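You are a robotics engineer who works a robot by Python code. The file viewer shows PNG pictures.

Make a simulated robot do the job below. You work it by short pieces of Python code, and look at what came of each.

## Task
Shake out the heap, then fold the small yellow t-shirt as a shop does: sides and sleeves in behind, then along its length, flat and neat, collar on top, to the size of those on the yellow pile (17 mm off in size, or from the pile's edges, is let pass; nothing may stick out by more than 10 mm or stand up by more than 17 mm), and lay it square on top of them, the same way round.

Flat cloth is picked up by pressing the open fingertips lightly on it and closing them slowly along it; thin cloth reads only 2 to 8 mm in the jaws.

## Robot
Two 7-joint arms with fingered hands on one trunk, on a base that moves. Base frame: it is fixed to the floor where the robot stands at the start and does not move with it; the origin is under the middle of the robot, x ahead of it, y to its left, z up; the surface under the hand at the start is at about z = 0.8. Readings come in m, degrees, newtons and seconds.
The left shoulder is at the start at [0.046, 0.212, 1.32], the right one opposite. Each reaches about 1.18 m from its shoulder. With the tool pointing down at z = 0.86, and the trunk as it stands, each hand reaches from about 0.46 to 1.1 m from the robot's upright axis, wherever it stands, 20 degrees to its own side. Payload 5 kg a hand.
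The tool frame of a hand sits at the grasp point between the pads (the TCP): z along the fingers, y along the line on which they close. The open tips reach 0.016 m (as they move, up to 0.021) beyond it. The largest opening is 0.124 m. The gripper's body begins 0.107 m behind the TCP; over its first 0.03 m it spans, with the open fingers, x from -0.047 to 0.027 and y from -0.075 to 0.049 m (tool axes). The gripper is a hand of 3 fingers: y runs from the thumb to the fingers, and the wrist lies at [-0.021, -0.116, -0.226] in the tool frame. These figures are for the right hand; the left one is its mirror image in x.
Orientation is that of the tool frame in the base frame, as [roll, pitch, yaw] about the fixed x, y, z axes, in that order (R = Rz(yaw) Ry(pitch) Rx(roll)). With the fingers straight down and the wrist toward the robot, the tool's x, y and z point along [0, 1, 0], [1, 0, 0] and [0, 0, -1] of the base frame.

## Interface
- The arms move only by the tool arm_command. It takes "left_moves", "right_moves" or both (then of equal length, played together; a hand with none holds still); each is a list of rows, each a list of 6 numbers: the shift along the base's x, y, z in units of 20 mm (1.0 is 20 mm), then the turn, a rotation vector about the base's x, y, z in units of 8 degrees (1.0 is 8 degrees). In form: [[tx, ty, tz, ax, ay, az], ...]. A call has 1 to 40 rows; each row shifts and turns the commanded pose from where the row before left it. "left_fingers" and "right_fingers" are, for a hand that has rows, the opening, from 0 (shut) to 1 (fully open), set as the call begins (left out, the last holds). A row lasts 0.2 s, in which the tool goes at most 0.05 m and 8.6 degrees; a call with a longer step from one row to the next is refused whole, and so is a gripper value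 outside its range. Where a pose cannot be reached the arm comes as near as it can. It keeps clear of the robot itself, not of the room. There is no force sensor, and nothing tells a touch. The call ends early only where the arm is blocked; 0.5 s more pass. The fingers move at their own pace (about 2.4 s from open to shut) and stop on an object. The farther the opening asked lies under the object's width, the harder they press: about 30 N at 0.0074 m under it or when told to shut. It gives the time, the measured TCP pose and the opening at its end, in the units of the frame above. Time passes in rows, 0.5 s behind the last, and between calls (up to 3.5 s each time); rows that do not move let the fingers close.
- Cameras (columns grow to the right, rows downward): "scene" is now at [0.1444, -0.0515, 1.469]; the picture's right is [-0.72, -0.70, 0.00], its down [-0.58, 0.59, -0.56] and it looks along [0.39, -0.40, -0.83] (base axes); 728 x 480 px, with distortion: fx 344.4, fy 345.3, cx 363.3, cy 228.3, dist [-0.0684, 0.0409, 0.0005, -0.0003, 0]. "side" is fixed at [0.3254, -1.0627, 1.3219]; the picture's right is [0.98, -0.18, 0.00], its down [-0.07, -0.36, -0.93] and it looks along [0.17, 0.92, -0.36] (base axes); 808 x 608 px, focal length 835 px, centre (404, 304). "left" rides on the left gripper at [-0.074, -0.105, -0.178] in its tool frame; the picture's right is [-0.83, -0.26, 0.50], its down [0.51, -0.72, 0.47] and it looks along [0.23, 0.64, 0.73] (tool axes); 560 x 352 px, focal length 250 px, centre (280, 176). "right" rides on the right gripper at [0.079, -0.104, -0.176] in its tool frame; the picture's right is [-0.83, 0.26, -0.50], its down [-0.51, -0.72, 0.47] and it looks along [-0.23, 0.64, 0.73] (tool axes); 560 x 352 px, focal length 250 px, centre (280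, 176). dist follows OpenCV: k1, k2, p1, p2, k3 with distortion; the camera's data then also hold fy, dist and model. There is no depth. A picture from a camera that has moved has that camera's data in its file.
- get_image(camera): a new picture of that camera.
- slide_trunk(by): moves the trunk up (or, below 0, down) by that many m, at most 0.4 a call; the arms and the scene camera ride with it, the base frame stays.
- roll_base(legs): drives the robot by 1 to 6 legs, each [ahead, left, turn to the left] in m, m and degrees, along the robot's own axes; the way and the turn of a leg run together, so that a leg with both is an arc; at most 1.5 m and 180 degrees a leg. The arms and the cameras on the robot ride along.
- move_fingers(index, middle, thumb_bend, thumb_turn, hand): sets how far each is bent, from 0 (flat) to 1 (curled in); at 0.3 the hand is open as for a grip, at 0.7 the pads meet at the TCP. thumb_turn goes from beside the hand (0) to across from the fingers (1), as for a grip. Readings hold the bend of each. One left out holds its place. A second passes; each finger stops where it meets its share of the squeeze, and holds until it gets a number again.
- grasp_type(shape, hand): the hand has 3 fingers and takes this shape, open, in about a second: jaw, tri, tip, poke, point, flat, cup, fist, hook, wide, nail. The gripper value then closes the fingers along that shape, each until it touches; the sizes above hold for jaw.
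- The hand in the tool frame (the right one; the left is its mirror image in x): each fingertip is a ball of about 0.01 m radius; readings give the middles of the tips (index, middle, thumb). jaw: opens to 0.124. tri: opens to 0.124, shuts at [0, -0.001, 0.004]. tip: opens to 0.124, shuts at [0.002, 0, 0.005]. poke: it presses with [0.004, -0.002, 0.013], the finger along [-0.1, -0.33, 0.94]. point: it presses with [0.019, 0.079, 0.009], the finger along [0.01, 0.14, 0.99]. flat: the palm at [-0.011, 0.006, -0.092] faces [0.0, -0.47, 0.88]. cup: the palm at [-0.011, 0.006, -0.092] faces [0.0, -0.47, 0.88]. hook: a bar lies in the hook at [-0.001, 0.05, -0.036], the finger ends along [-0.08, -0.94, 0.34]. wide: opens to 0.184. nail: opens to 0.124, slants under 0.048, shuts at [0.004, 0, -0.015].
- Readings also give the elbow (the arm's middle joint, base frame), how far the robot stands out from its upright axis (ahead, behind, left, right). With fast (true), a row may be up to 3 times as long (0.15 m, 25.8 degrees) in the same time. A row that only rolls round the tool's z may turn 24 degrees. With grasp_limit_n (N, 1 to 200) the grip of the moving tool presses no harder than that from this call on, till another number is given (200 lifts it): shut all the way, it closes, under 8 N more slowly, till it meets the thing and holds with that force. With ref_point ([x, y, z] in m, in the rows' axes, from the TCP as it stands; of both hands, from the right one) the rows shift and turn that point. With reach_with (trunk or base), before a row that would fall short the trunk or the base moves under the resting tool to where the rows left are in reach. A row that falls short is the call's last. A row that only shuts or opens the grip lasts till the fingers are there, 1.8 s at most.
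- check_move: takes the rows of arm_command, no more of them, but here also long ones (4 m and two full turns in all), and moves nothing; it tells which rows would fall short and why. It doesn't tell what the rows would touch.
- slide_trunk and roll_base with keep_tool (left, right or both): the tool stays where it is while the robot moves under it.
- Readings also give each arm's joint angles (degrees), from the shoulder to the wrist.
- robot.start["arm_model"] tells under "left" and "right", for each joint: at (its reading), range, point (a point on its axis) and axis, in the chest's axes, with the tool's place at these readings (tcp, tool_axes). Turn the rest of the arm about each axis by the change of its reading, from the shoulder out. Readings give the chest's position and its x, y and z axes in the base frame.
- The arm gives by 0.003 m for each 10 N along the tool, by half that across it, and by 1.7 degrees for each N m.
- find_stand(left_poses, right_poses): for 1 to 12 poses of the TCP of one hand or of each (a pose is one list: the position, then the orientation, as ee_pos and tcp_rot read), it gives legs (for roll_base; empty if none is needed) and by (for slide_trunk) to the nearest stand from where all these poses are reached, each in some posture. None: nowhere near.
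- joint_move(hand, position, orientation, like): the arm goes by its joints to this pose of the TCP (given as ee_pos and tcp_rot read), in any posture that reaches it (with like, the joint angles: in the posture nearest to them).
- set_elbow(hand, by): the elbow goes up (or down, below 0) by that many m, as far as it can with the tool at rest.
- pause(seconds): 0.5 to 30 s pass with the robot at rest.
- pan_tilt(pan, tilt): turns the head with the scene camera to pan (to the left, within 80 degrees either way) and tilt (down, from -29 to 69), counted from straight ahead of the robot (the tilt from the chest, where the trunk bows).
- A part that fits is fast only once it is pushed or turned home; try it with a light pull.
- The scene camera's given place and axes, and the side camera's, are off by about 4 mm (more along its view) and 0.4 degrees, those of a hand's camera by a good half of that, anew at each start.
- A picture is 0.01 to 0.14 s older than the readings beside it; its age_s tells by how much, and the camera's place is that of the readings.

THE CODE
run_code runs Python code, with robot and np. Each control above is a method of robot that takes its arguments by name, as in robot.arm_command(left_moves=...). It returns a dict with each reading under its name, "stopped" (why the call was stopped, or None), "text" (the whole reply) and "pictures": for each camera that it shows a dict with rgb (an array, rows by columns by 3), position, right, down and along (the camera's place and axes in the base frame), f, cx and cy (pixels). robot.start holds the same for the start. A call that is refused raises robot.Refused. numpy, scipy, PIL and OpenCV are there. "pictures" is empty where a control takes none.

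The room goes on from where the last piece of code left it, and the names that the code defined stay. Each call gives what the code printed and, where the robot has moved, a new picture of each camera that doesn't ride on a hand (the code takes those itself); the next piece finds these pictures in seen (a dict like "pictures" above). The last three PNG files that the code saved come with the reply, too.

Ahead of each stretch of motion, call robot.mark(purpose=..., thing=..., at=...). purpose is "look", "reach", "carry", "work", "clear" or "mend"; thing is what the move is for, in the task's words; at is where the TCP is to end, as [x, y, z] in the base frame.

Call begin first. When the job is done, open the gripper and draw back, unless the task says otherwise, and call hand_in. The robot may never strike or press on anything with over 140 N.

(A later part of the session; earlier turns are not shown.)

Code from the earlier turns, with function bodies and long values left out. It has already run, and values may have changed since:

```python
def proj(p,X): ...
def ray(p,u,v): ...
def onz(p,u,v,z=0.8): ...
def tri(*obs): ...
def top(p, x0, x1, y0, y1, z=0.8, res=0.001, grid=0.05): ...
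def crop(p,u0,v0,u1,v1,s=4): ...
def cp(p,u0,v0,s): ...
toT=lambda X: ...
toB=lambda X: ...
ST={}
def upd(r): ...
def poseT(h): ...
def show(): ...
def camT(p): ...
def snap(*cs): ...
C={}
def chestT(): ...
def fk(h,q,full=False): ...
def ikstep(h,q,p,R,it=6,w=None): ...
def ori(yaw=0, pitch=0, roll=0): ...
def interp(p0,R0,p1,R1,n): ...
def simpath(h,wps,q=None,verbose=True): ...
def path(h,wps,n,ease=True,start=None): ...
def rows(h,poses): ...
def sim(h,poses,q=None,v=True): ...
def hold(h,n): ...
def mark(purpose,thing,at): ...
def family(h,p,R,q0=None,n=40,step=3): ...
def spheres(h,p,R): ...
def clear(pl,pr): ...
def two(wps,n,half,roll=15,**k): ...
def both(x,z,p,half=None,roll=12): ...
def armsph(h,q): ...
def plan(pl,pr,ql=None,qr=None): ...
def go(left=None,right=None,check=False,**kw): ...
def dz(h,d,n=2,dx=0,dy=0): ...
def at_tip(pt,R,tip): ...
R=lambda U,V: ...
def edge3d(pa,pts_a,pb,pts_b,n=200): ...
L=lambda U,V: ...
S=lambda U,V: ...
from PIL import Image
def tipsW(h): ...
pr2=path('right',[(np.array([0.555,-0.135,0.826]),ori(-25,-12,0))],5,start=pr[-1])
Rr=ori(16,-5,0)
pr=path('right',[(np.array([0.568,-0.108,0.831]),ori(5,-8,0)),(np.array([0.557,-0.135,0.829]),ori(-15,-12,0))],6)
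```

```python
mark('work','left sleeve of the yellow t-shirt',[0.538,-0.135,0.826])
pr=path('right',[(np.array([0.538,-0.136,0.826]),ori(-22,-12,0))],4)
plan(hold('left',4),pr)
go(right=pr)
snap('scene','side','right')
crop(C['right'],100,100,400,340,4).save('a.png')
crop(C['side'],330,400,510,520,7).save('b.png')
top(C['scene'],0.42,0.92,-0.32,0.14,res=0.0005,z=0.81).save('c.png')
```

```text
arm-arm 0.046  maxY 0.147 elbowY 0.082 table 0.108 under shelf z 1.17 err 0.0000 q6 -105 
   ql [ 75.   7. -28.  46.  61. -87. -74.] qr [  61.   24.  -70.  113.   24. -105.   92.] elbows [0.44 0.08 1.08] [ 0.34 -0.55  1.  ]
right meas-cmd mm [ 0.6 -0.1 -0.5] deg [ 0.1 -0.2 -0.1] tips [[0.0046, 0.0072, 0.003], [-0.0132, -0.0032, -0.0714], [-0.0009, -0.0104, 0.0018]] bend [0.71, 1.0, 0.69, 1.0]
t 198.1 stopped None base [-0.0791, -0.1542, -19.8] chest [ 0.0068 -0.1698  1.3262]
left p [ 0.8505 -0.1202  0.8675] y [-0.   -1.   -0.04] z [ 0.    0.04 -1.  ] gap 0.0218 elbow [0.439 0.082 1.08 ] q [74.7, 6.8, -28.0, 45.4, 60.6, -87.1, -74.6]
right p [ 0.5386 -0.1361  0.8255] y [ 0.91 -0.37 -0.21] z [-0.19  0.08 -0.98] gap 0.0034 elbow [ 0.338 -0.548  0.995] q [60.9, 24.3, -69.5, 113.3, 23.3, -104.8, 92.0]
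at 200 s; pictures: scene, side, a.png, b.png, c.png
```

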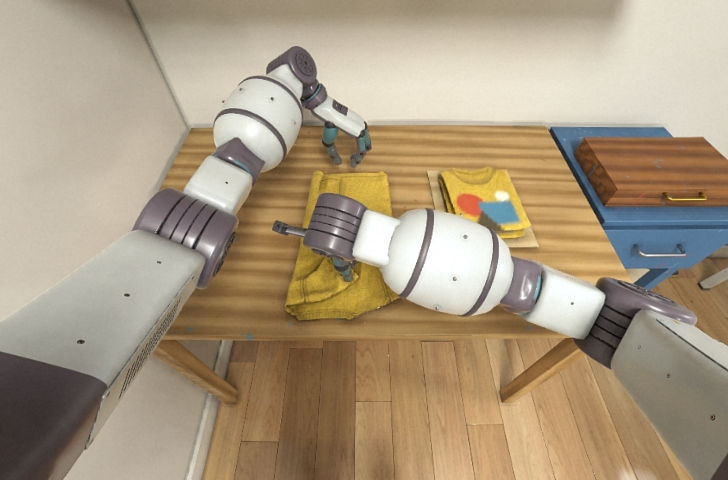

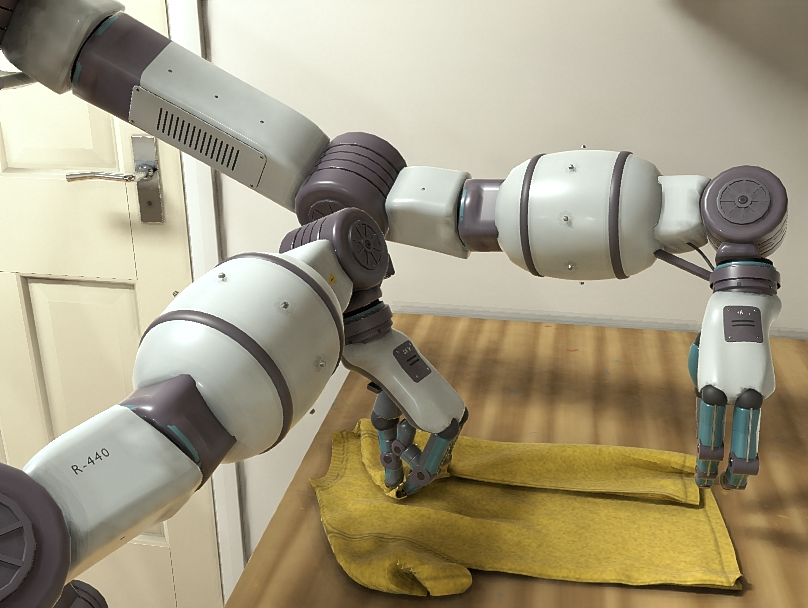

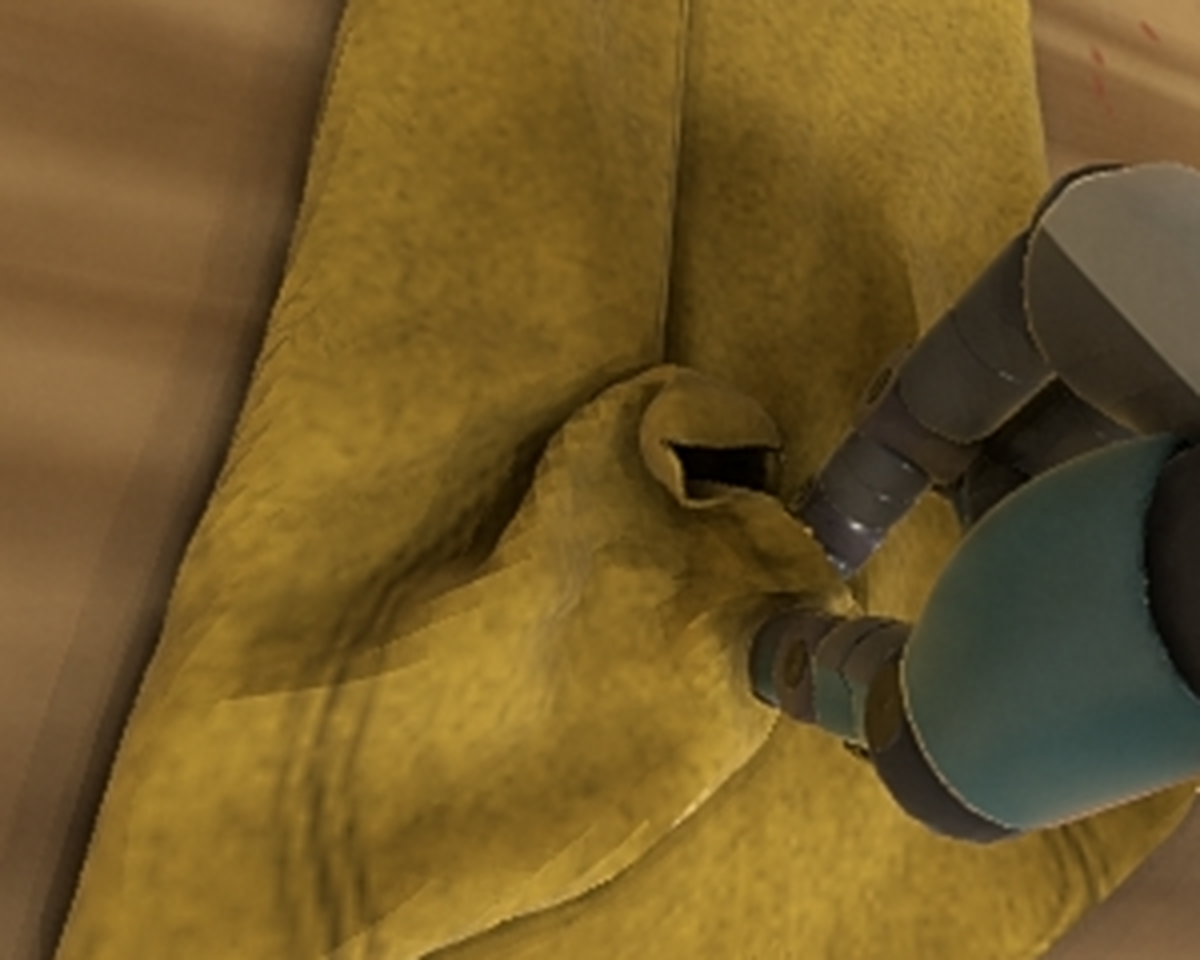

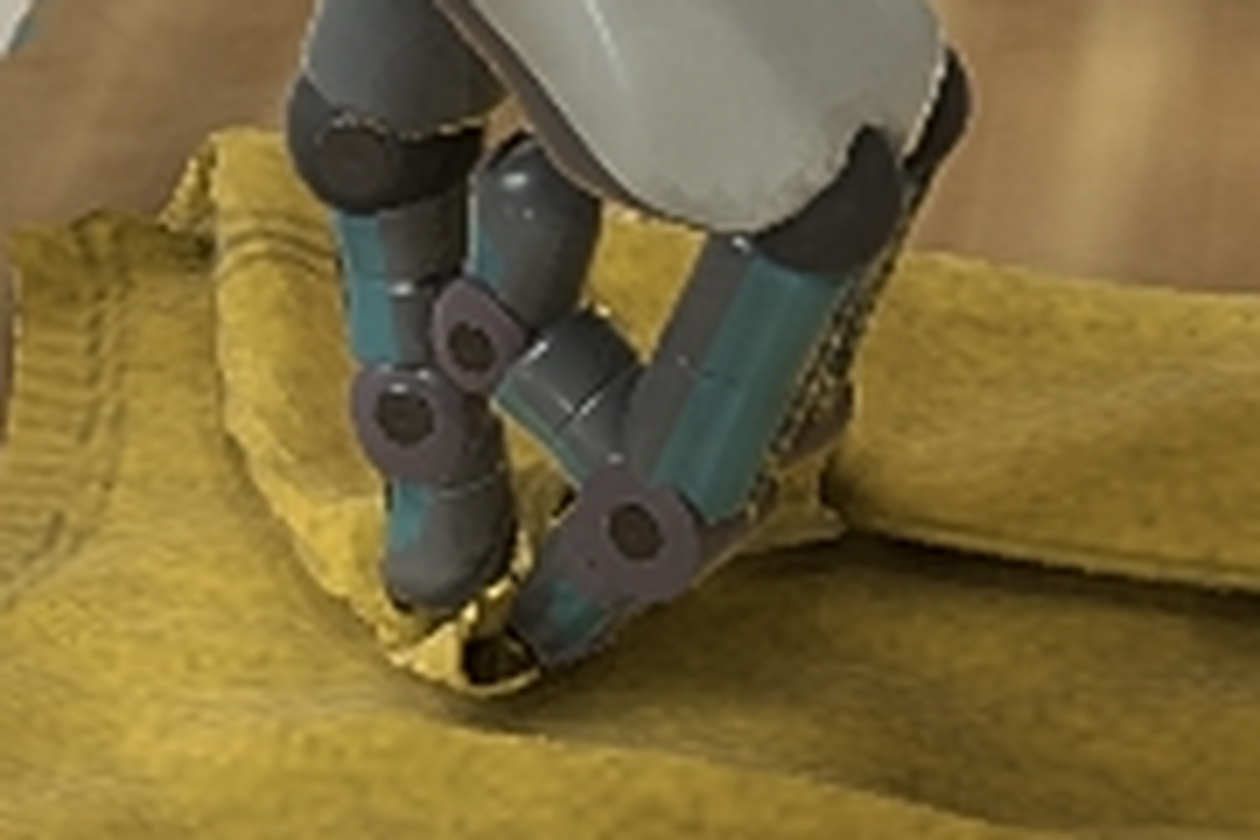

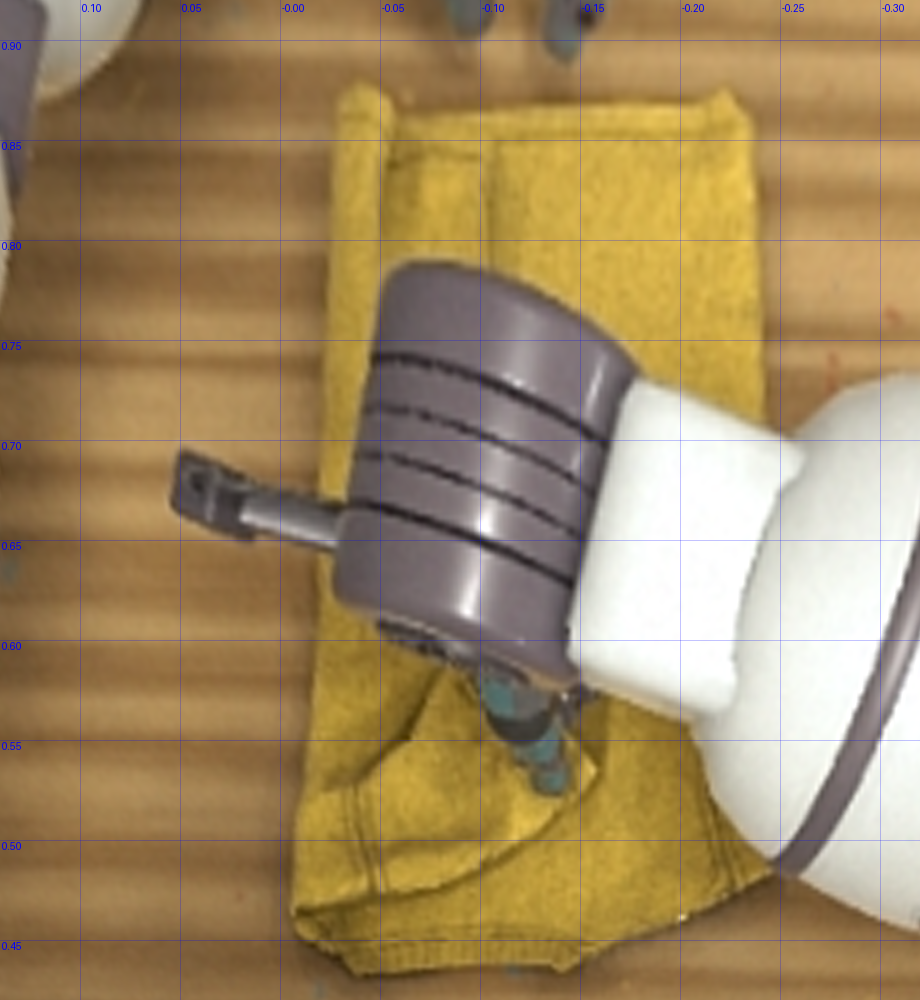

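```python
mark('mend','left side of the yellow t-shirt',[0.562,-0.124,0.827])
pr=path('right',[(np.array([0.557,-0.133,0.828]),ori(-12,-12,0)),(np.array([0.562,-0.124,0.827]),ori(-5,-10,0))],6)
go(right=pr)
snap('scene','side','right')
crop(C['right'],100,0,400,340,3).save('a.png')
crop(C['side'],300,380,760,560,3).save('b.png')
top(C['scene'],0.42,0.92,-0.32,0.14,res=0.0005,z=0.81).save('c.png')
```

```text
right meas-cmd mm [-0.2 -0.3 -1. ] deg [0.3 0.1 0. ] tips [[0.0046, 0.0072, 0.003], [-0.0132, -0.0032, -0.0714], [-0.0009, -0.0104, 0.0018]] bend [0.71, 1.0, 0.69, 1.0]
t 202.4 stopped None base [-0.0791, -0.1542, -19.8] chest [ 0.0071 -0.1699  1.3257]
left p [ 0.8505 -0.1202  0.8676] y [-0.   -1.   -0.04] z [ 0.    0.04 -1.  ] gap 0.0218 elbow [0.439 0.083 1.079] q [74.8, 6.9, -28.0, 45.5, 60.5, -87.1, -74.6]
right p [ 0.5618 -0.1243  0.826 ] y [ 0.98 -0.08 -0.18] z [-0.17  0.02 -0.98] gap 0.0034 elbow [ 0.354 -0.56   1.017] q [64.6, 25.9, -72.4, 111.7, 25.3, -94.2, 78.0]
at 202 s; pictures: scene, side, a.png, b.png, c.png
```

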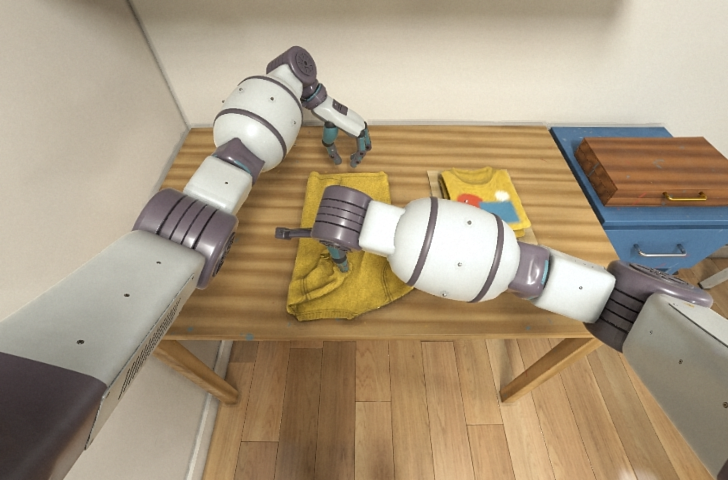

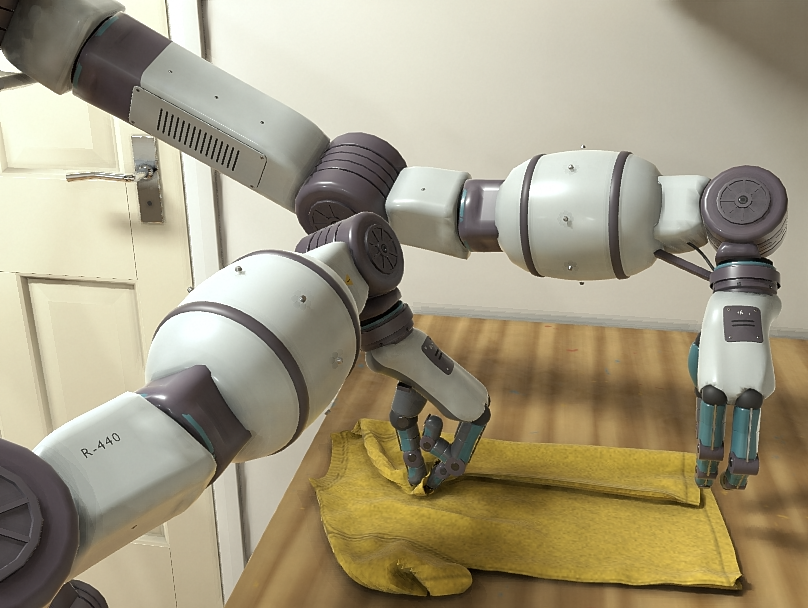

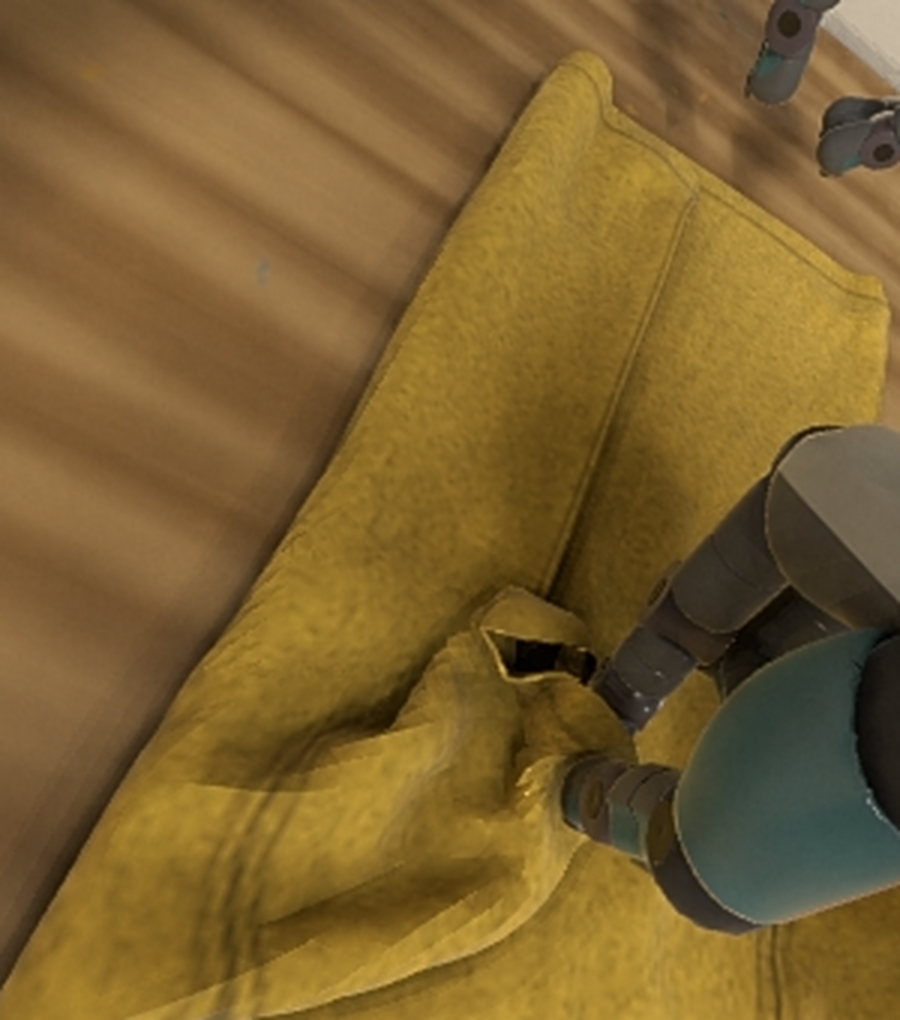

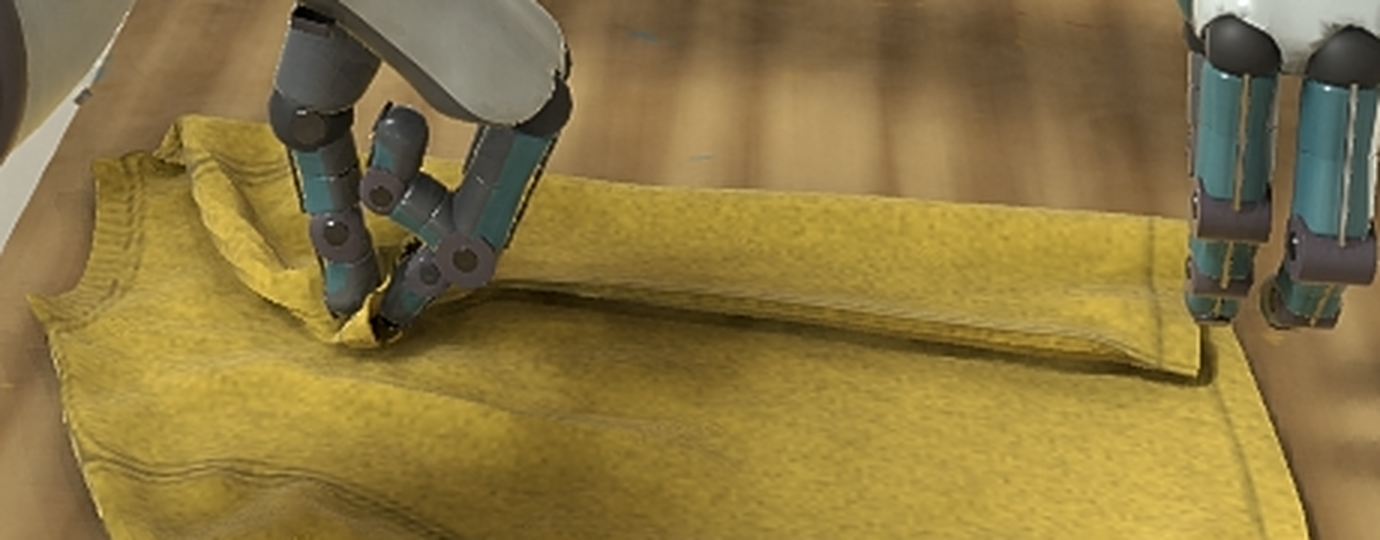

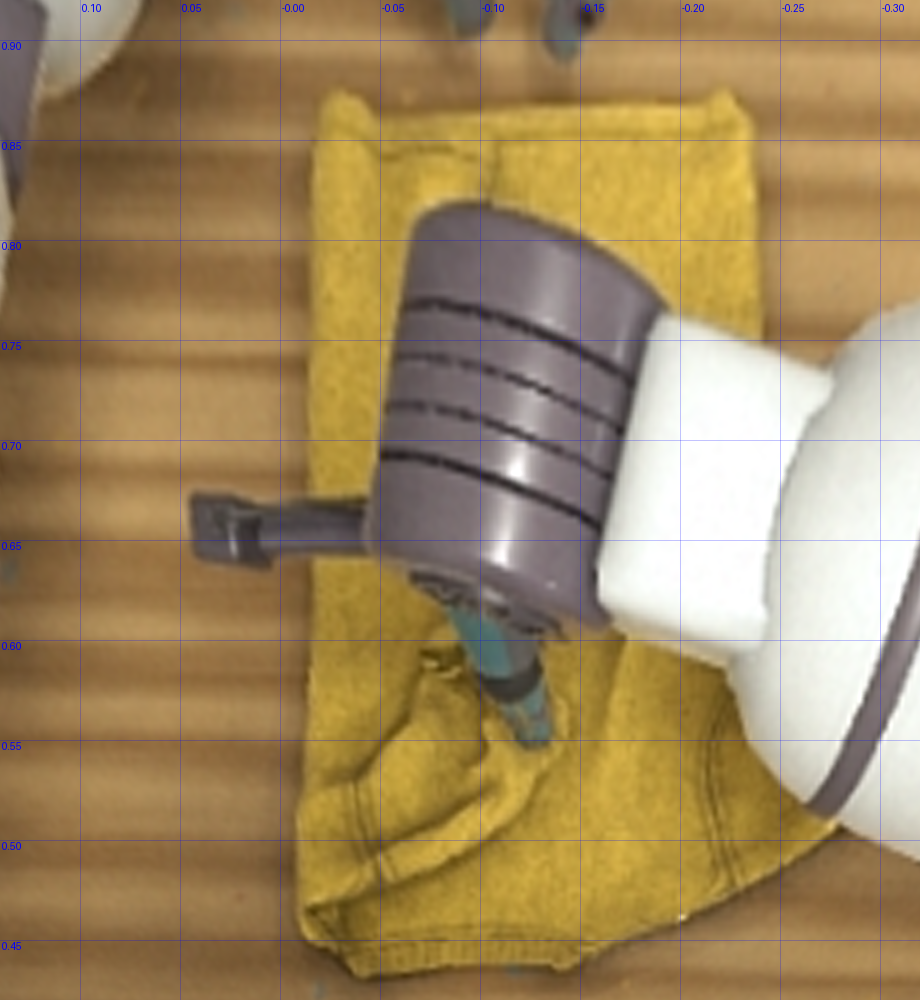

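```python
mark('clear','left sleeve of the yellow t-shirt',[0.55,-0.19,0.90])
go(right=dz('right',0.0,n=1,dx=-0.002,dy=-0.004),rf=0.2)
pr=path('right',[(np.array([0.56,-0.132,0.855]),ori(-2,-8,0)),(np.array([0.555,-0.16,0.885]),ori(30,0,0)),(np.array([0.55,-0.19,0.89]),ori(68,15,0))],14)
plan(hold('left',14),pr)
go(right=pr)
r=robot.grasp_type(shape='flat',hand='right'); upd(r); show()
print(ST['right_fingertips'],tipsW('right'))
snap('scene','side','right')
crop(C['right'],0,0,560,352,2).save('a.png')
crop(C['side'],200,280,760,600,2).save('b.png')
top(C['scene'],0.42,0.92,-0.32,0.14,res=0.0005,z=0.81).save('c.png')
```

```text
right meas-cmd mm [-0.6 -0.1 -0.9] deg [ 0.3 -0.   0. ] tips [[0.0027, 0.0205, 0.0049], [-0.0127, -0.0068, -0.0592], [0.0003, -0.0214, 0.0026]] bend [0.62, 0.94, 0.62, 1.0]
t 203.1 stopped None base [-0.0791, -0.1542, -19.8] chest [ 0.007  -0.17    1.3257]
left p [ 0.8504 -0.1203  0.8676] y [-0.   -1.   -0.04] z [ 0.    0.04 -1.  ] gap 0.0218 elbow [0.439 0.083 1.079] q [74.8, 6.9, -28.0, 45.5, 60.5, -87.1, -74.6]
right p [ 0.5594 -0.1281  0.8261] y [ 0.98 -0.08 -0.17] z [-0.17  0.02 -0.98] gap 0.0213 elbow [ 0.351 -0.565  1.017] q [64.4, 26.4, -72.2, 112.3, 25.3, -94.2, 78.1]
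arm-arm 0.051  maxY 0.148 elbowY 0.083 table 0.126 under shelf z 1.17 err 0.0000 q6 -95 
   ql [ 75.   7. -28.  46.  61. -87. -74.] qr [ 77.  53. -84. 118.  67. -30.  -4.] elbows [0.44 0.08 1.08] [ 0.3  -0.74  1.16]
right meas-cmd mm [ 0.  -0.1 -0.8] deg [ 0.  -0.  -0.1] tips [[0.0016, 0.021, 0.0053], [-0.0131, -0.0045, -0.0553], [0.0001, -0.0222, 0.0024]] bend [0.61, 0.93, 0.62, 1.0]
t 206.7 stopped None base [-0.0791, -0.1541, -19.8] chest [ 0.0068 -0.17    1.3262]
left p [ 0.8504 -0.1203  0.8675] y [-0.   -1.   -0.04] z [ 0.    0.04 -1.  ] gap 0.0218 elbow [0.439 0.082 1.08 ] q [74.7, 6.8, -28.0, 45.4, 60.5, -87.1, -74.6]
right p [ 0.55   -0.1901  0.8892] y [0.36 0.89 0.26] z [ 0.1   0.24 -0.97] gap 0.0242 elbow [ 0.3   -0.74   1.157] q [77.4, 52.6, -84.6, 117.6, 67.1, -29.6, -3.8]
t 207.6 stopped None base [-0.0791, -0.1541, -19.8] chest [ 0.0069 -0.1698  1.3262]
left p [ 0.8506 -0.1201  0.8676] y [-0.   -1.   -0.04] z [ 0.    0.04 -1.  ] gap 0.0218 elbow [0.439 0.082 1.08 ] q [74.7, 6.8, -28.0, 45.4, 60.5, -87.1, -74.6]
right p [ 0.5499 -0.1898  0.8892] y [0.36 0.89 0.26] z [ 0.1   0.24 -0.97] gap 0.1191 elbow [ 0.3   -0.74   1.157] q [77.3, 52.6, -84.6, 117.6, 67.2, -29.6, -3.7]
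[[0.0153, 0.1156, -0.0272], [-0.0161, 0.1234, -0.0158], [0.0584, 0.0655, -0.0556]] [[ 0.5752 -0.0871  0.9454]
 [ 0.6082 -0.0892  0.9364]
 [ 0.5143 -0.1225  0.96  ]]
at 208 s; pictures: scene, side, a.png, b.png, c.png
```

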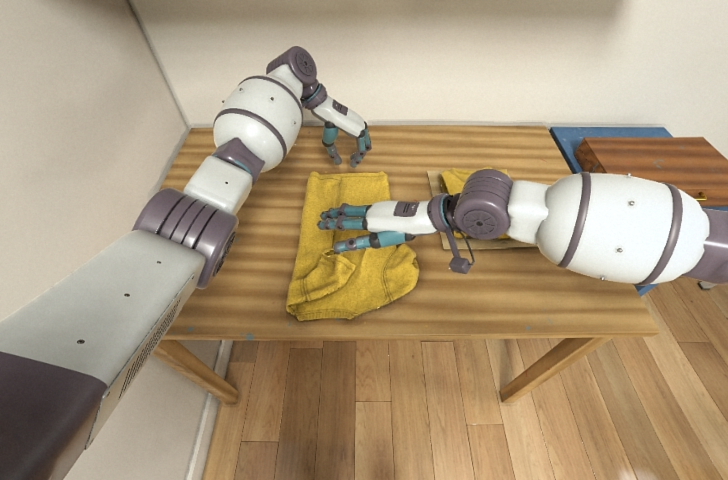

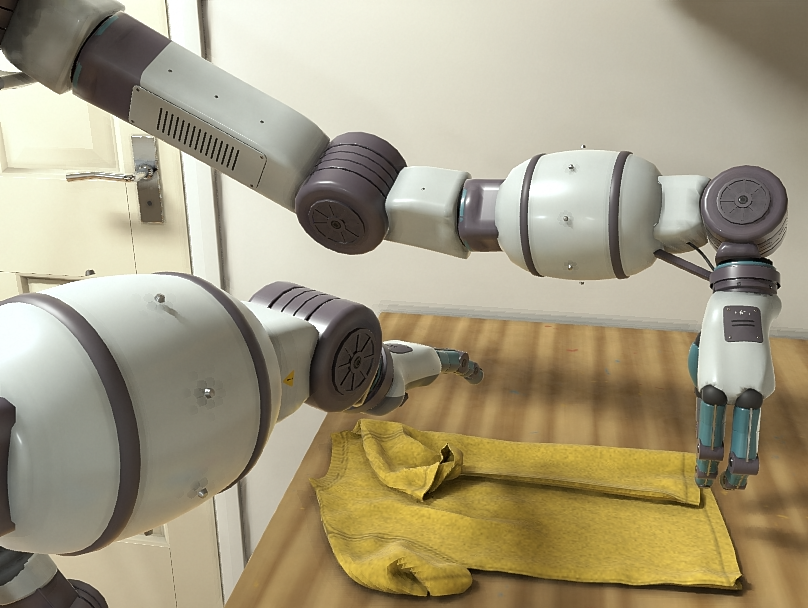

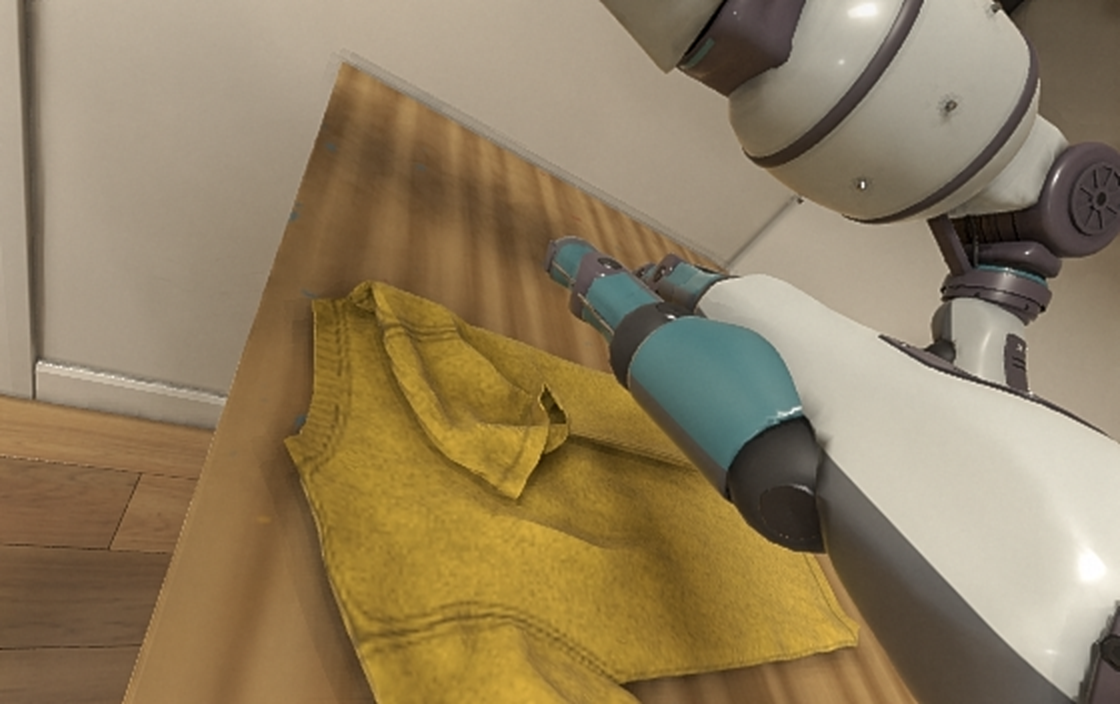

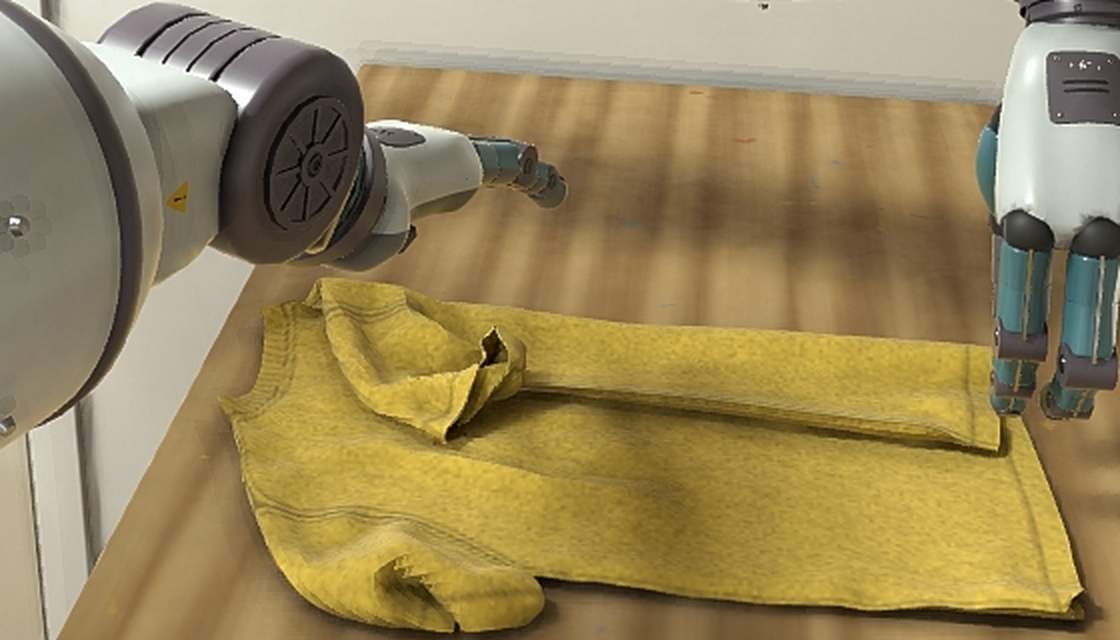

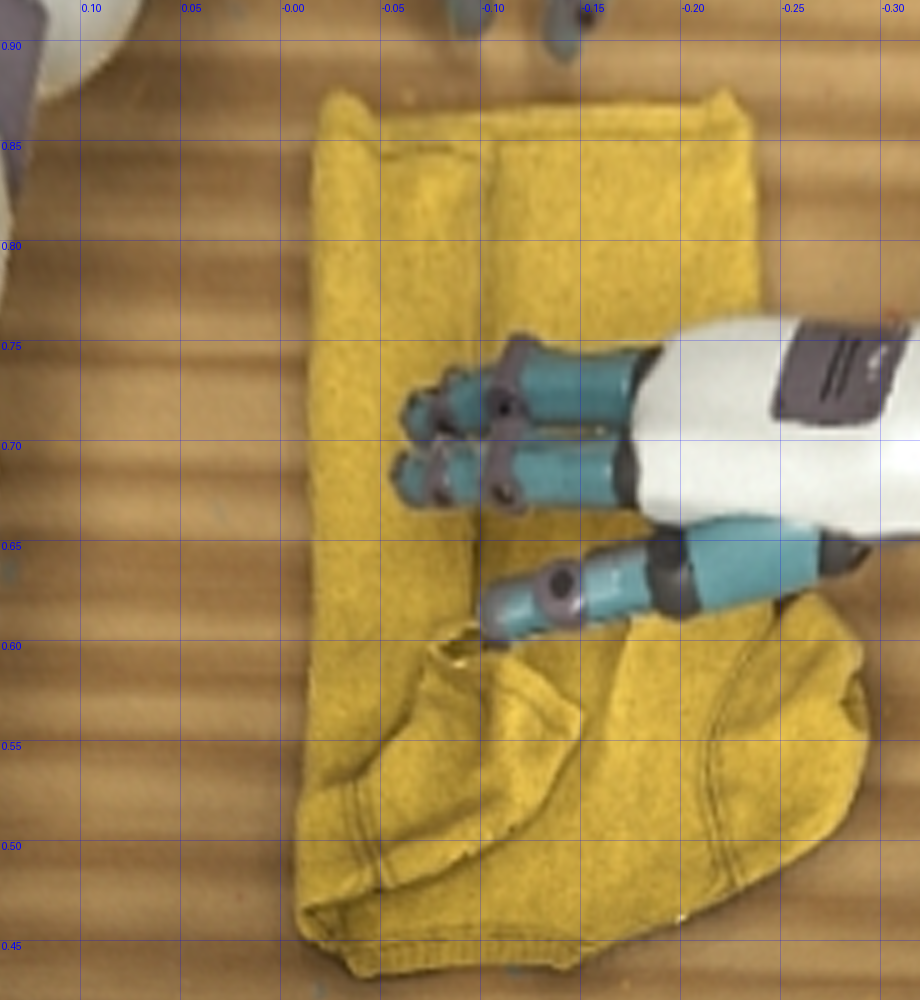

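```python
r=robot.get_image(camera='left'); 
print([k for k in r.keys()][:40])
if 'right_fingertips' in r: print(r['right_fingertips'],r['right_bend'])
snap('left','scene','side','right')
Image.fromarray(C['left']['rgb']).resize((1120,704)).save('a.png')
crop(C['scene'],300,170,500,290,6).save('b.png')
crop(C['side'],290,290,500,430,6).save('c.png')
```

```text
['stopped', 'text', 'taken', 'pictures']
at 208 s; pictures: a.png, b.png, c.png
```

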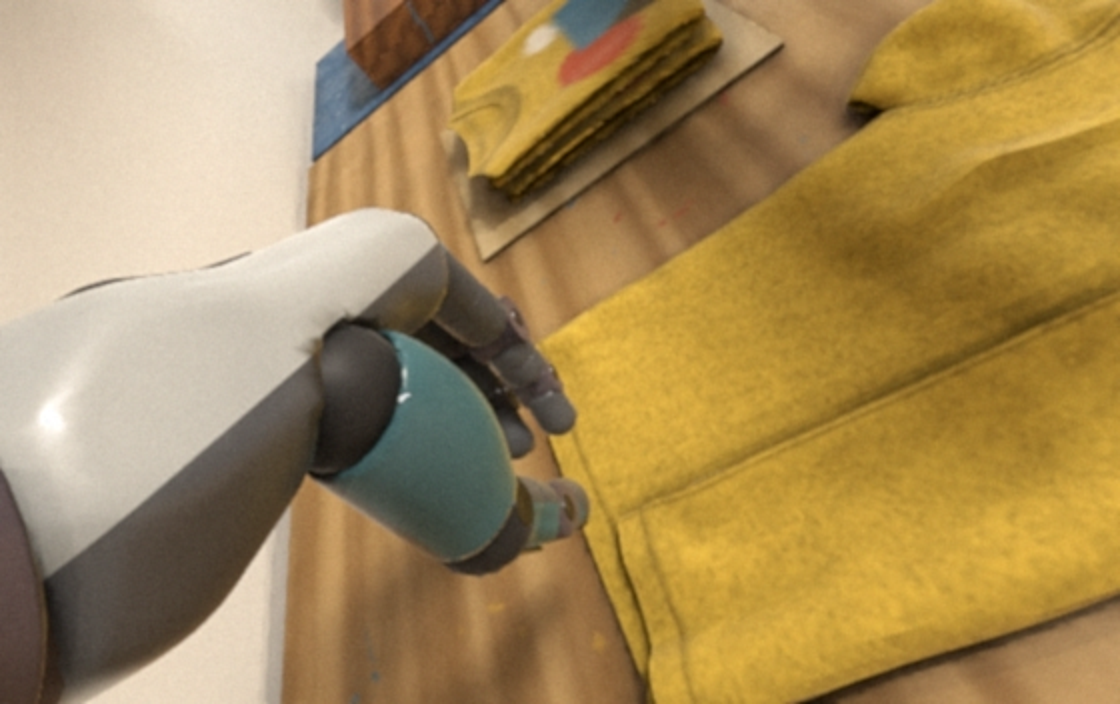

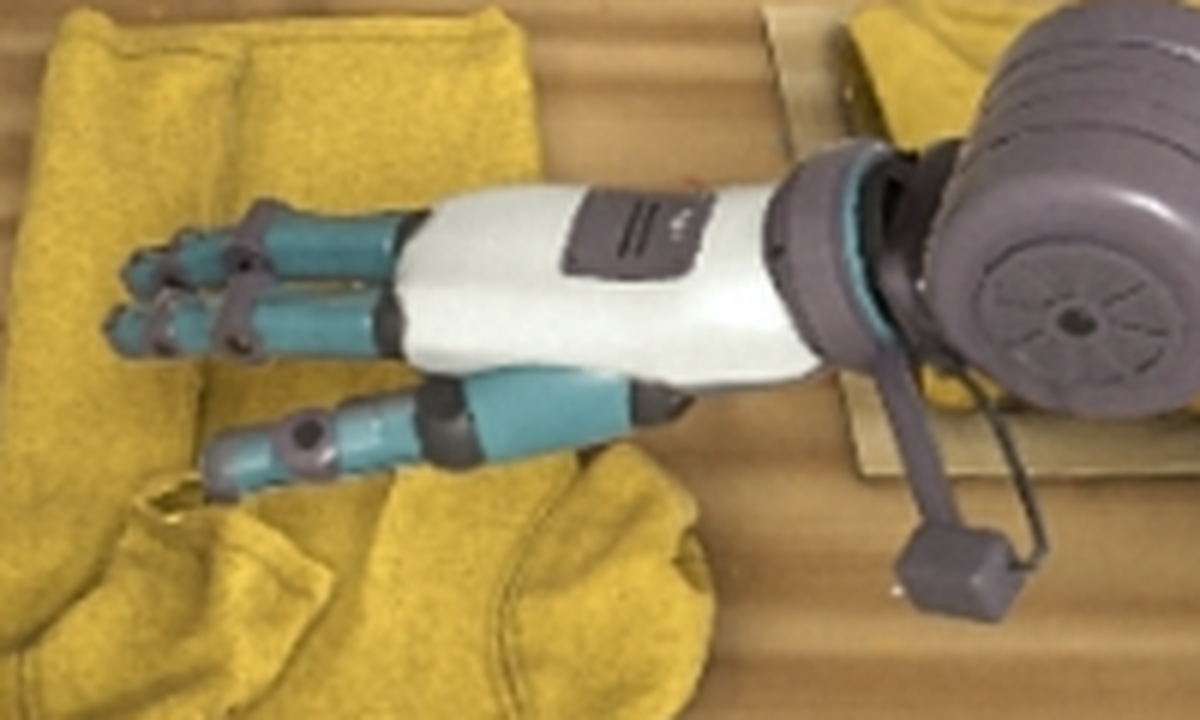

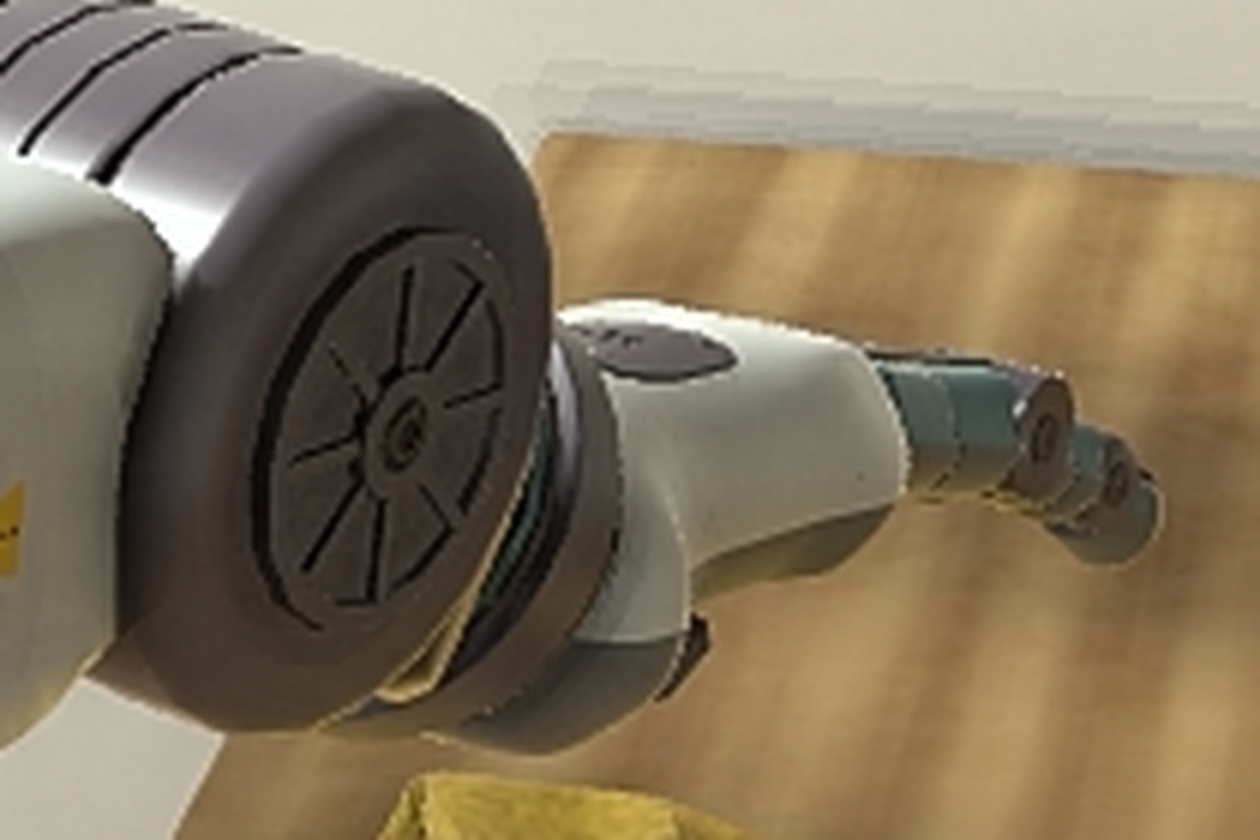

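```python
print(ST['right_bend'])
TIPF=np.array([0.0,0.127,-0.028])
Rr=ori(78,22,0)
def padpose(x,y,z,R,tip=TIPF): return (np.array([x,y,z])-R@tip,R)
pr=path('right',[padpose(0.592,-0.048,0.875,Rr),padpose(0.592,-0.048,0.858,Rr)],6)
plan(hold('left',6),pr)
pr2=path('right',[padpose(0.592,-0.048,0.808,Rr)],4,start=pr[-1])
plan(hold('left',10),pr+pr2)
p,R=pr2[-1]
for nm,v in [('cam',[0.079,-0.104,-0.176]),('wrist',[-0.021,-0.116,-0.226]),('heel',[0,-0.062,-0.125]),('palm',[-0.011,0.006,-0.092]),('thumb',[0.055,0.068,-0.058])]:
    print(nm,(p+R@np.array(v)).round(3))
print(p)
```

```text
[0.02, 0.05, 0.32, 0.08]
arm-arm 0.158  maxY 0.148 elbowY 0.083 table 0.048 under shelf z 1.17 err 0.0000 q6 -87 
   ql [ 75.   7. -28.  46.  61. -87. -74.] qr [ 70.  45. -86. 101. 104. -22. -53.] elbows [0.44 0.08 1.08] [ 0.32 -0.69  1.1 ]
arm-arm 0.158  maxY 0.148 elbowY 0.083 table -0.002 under shelf z 1.17 err 0.0000 q6 -87 
   ql [ 75.   7. -28.  46.  61. -87. -74.] qr [ 65.  42. -83.  95. 108. -22. -62.] elbows [0.44 0.08 1.08] [ 0.3  -0.68  1.06]
cam [ 0.459 -0.295  0.859]
wrist [ 0.55  -0.345  0.901]
heel [ 0.548 -0.255  0.827]
palm [ 0.574 -0.183  0.822]
thumb [ 0.524 -0.101  0.814]
[ 0.5697 -0.1529  0.7345]
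at 208 s; pictures: none, as the robot has not moved
```

```python
Rr=ori(56,21,0)
tgt=padpose(0.606,-0.056,0.811,Rr)
mark('work','left sleeve of the yellow t-shirt',tgt[0].tolist())
pr=path('right',[padpose(0.608,-0.052,0.885,Rr),padpose(0.608,-0.052,0.855,Rr),tgt],10)
plan(hold('left',10),pr)
p,R=tgt
for nm,v in [('cam',[0.079,-0.104,-0.176]),('wrist',[-0.021,-0.116,-0.226]),('heel',[0,-0.062,-0.125]),('palm',[-0.011,0.006,-0.092]),('thumb',[0.055,0.068,-0.058])]:
    print(nm,(p+R@np.array(v)).round(3))
go(right=pr,check=True)
```

```text
arm-arm 0.157  maxY 0.148 elbowY 0.083 table 0.004 under shelf z 1.17 err 0.0000 q6 -87 
   ql [ 75.   7. -28.  46.  61. -87. -74.] qr [ 53.  44. -74. 108.  28. -22.  20.] elbows [0.44 0.08 1.08] [ 0.24 -0.69  1.02]
cam [ 0.39  -0.235  0.866]
wrist [ 0.457 -0.315  0.909]
heel [ 0.488 -0.231  0.834]
palm [ 0.539 -0.175  0.827]
thumb [ 0.524 -0.08   0.818]
sim right err 0.000 elbow [ 0.242 -0.686  1.019] maxY -0.686 minZ 1.019 q [ 53.  44. -74. 108.  28. -22.  20.] q6min -29
  max step 0.020 m 3.0 deg
every row is in reach
right fingertips at the last pose, as now bent (base frame): [[0.534, -0.252, 0.805], [0.561, -0.27, 0.797], [0.463, -0.251, 0.814]]
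at 208 s; pictures: scene, side
```

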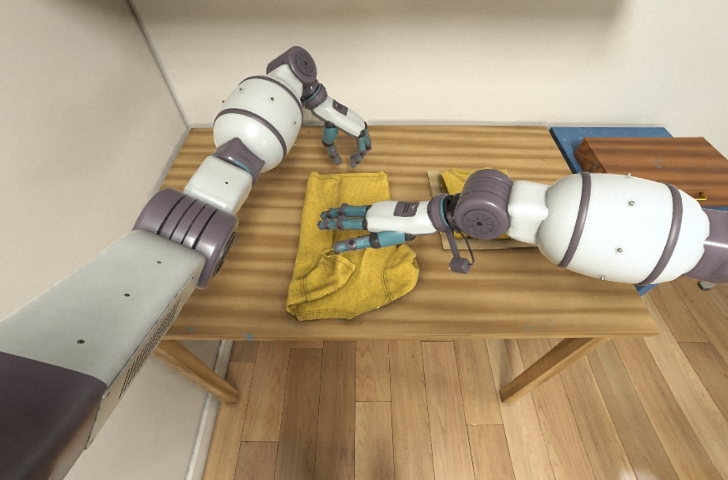

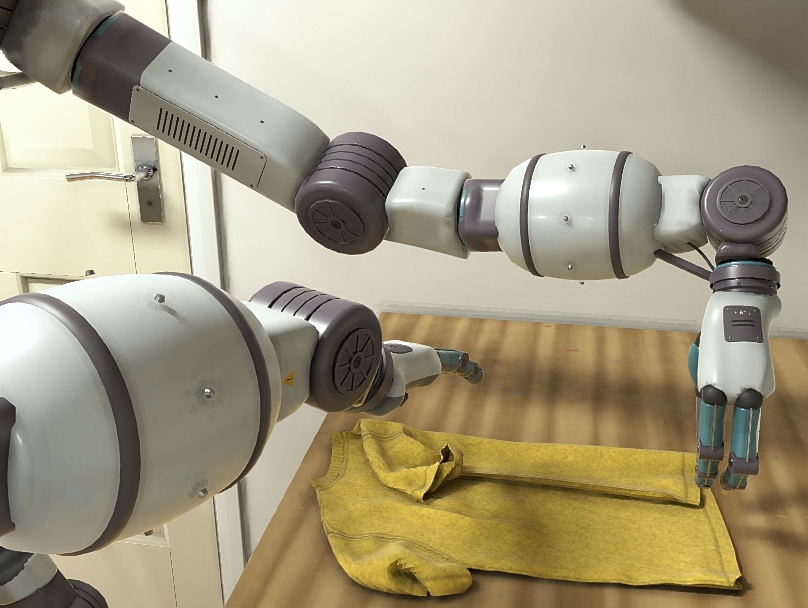

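```python
r=robot.move_fingers(index=0.0,middle=0.0,hand='right'); upd(r)
print(ST['right_fingertips'],ST['right_bend'])
T=np.array(ST['right_fingertips'])
for rol in [-10,-6,0,6,10]:
    R=ori(56,21,rol); print(rol,((T-T[:2].mean(0))@R.T)[:,2].round(4), ((np.array([[0.079,-0.104,-0.176],[-0.021,-0.116,-0.226],[0,-0.062,-0.125],[-0.011,0.006,-0.092]])-T[:2].mean(0))@R.T)[:,2].round(3))
```

```text
[[0.0162, 0.1186, -0.0292], [-0.0152, 0.1311, -0.0246], [0.0525, 0.0696, -0.0562]] [0.0, 0.0, 0.32, 0.01]
-10 [-0.0027  0.0027 -0.0013] [0.042 0.1   0.023 0.019]
-6 [-0.0016  0.0016  0.0023] [0.049 0.101 0.024 0.019]
0 [-0.0001  0.0001  0.0076] [0.057 0.1   0.025 0.018]
6 [ 0.0014 -0.0014  0.0125] [0.064 0.096 0.024 0.017]
10 [ 0.0024 -0.0024  0.0156] [0.068 0.093 0.023 0.015]
at 209 s; pictures: scene, side
```

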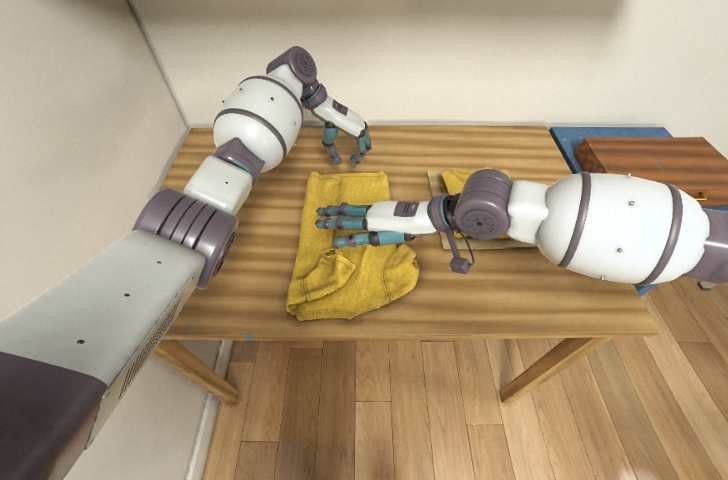

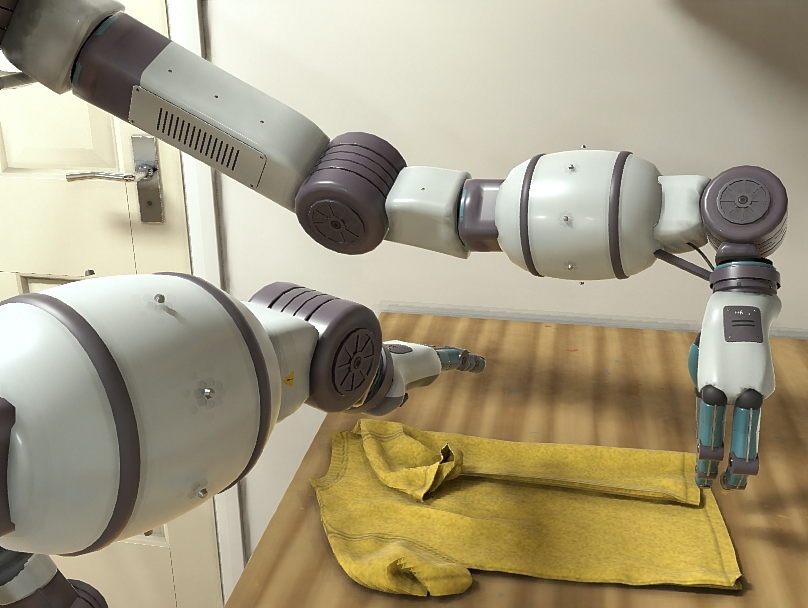

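```python
TIPF=T[:2].mean(0)
def padpose(x,y,z,R,tip=None): 
    tip=TIPF if tip is None else tip
    return (np.array([x,y,z])-R@tip,R)
Rr=ori(56,23,-3)
tgt=padpose(0.606,-0.056,0.8125,Rr)
mark('work','left sleeve of the yellow t-shirt',tgt[0].tolist())
pr=path('right',[padpose(0.606,-0.052,0.885,Rr),padpose(0.606,-0.052,0.855,Rr),tgt],10)
go(right=pr)
print(tipsW('right'))
snap('scene','side','right')
crop(C['right'],0,0,560,352,2).save('a.png')
crop(C['side'],200,280,760,600,2).save('b.png')
top(C['scene'],0.42,0.92,-0.32,0.14,res=0.0005,z=0.81).save('c.png')
```

```text
right meas-cmd mm [-0.4  0.4  1.2] deg [ 0.3 -0.2  0.1] tips [[0.0168, 0.1197, -0.0321], [-0.0158, 0.1325, -0.025], [0.0525, 0.0696, -0.0562]] bend [0.0, 0.0, 0.32, 0.01]
t 211.0 stopped None base [-0.0791, -0.1542, -19.8] chest [ 0.0059 -0.1698  1.3263]
left p [ 0.8502 -0.1201  0.8679] y [-0.   -1.   -0.04] z [ 0.    0.04 -1.  ] gap 0.0218 elbow [0.439 0.082 1.08 ] q [74.7, 6.8, -28.0, 45.3, 60.6, -87.0, -74.7]
right p [ 0.5488 -0.1433  0.7402] y [0.51 0.76 0.4 ] z [ 0.27  0.3  -0.92] gap 0.052 elbow [ 0.225 -0.68   1.002] q [48.7, 42.6, -70.6, 108.2, 21.7, -21.5, 20.8]
[[ 0.5878 -0.052   0.8163]
 [ 0.6229 -0.0589  0.8164]
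 [ 0.5266 -0.0769  0.8168]]
at 211 s; pictures: scene, side, a.png, b.png, c.png
```

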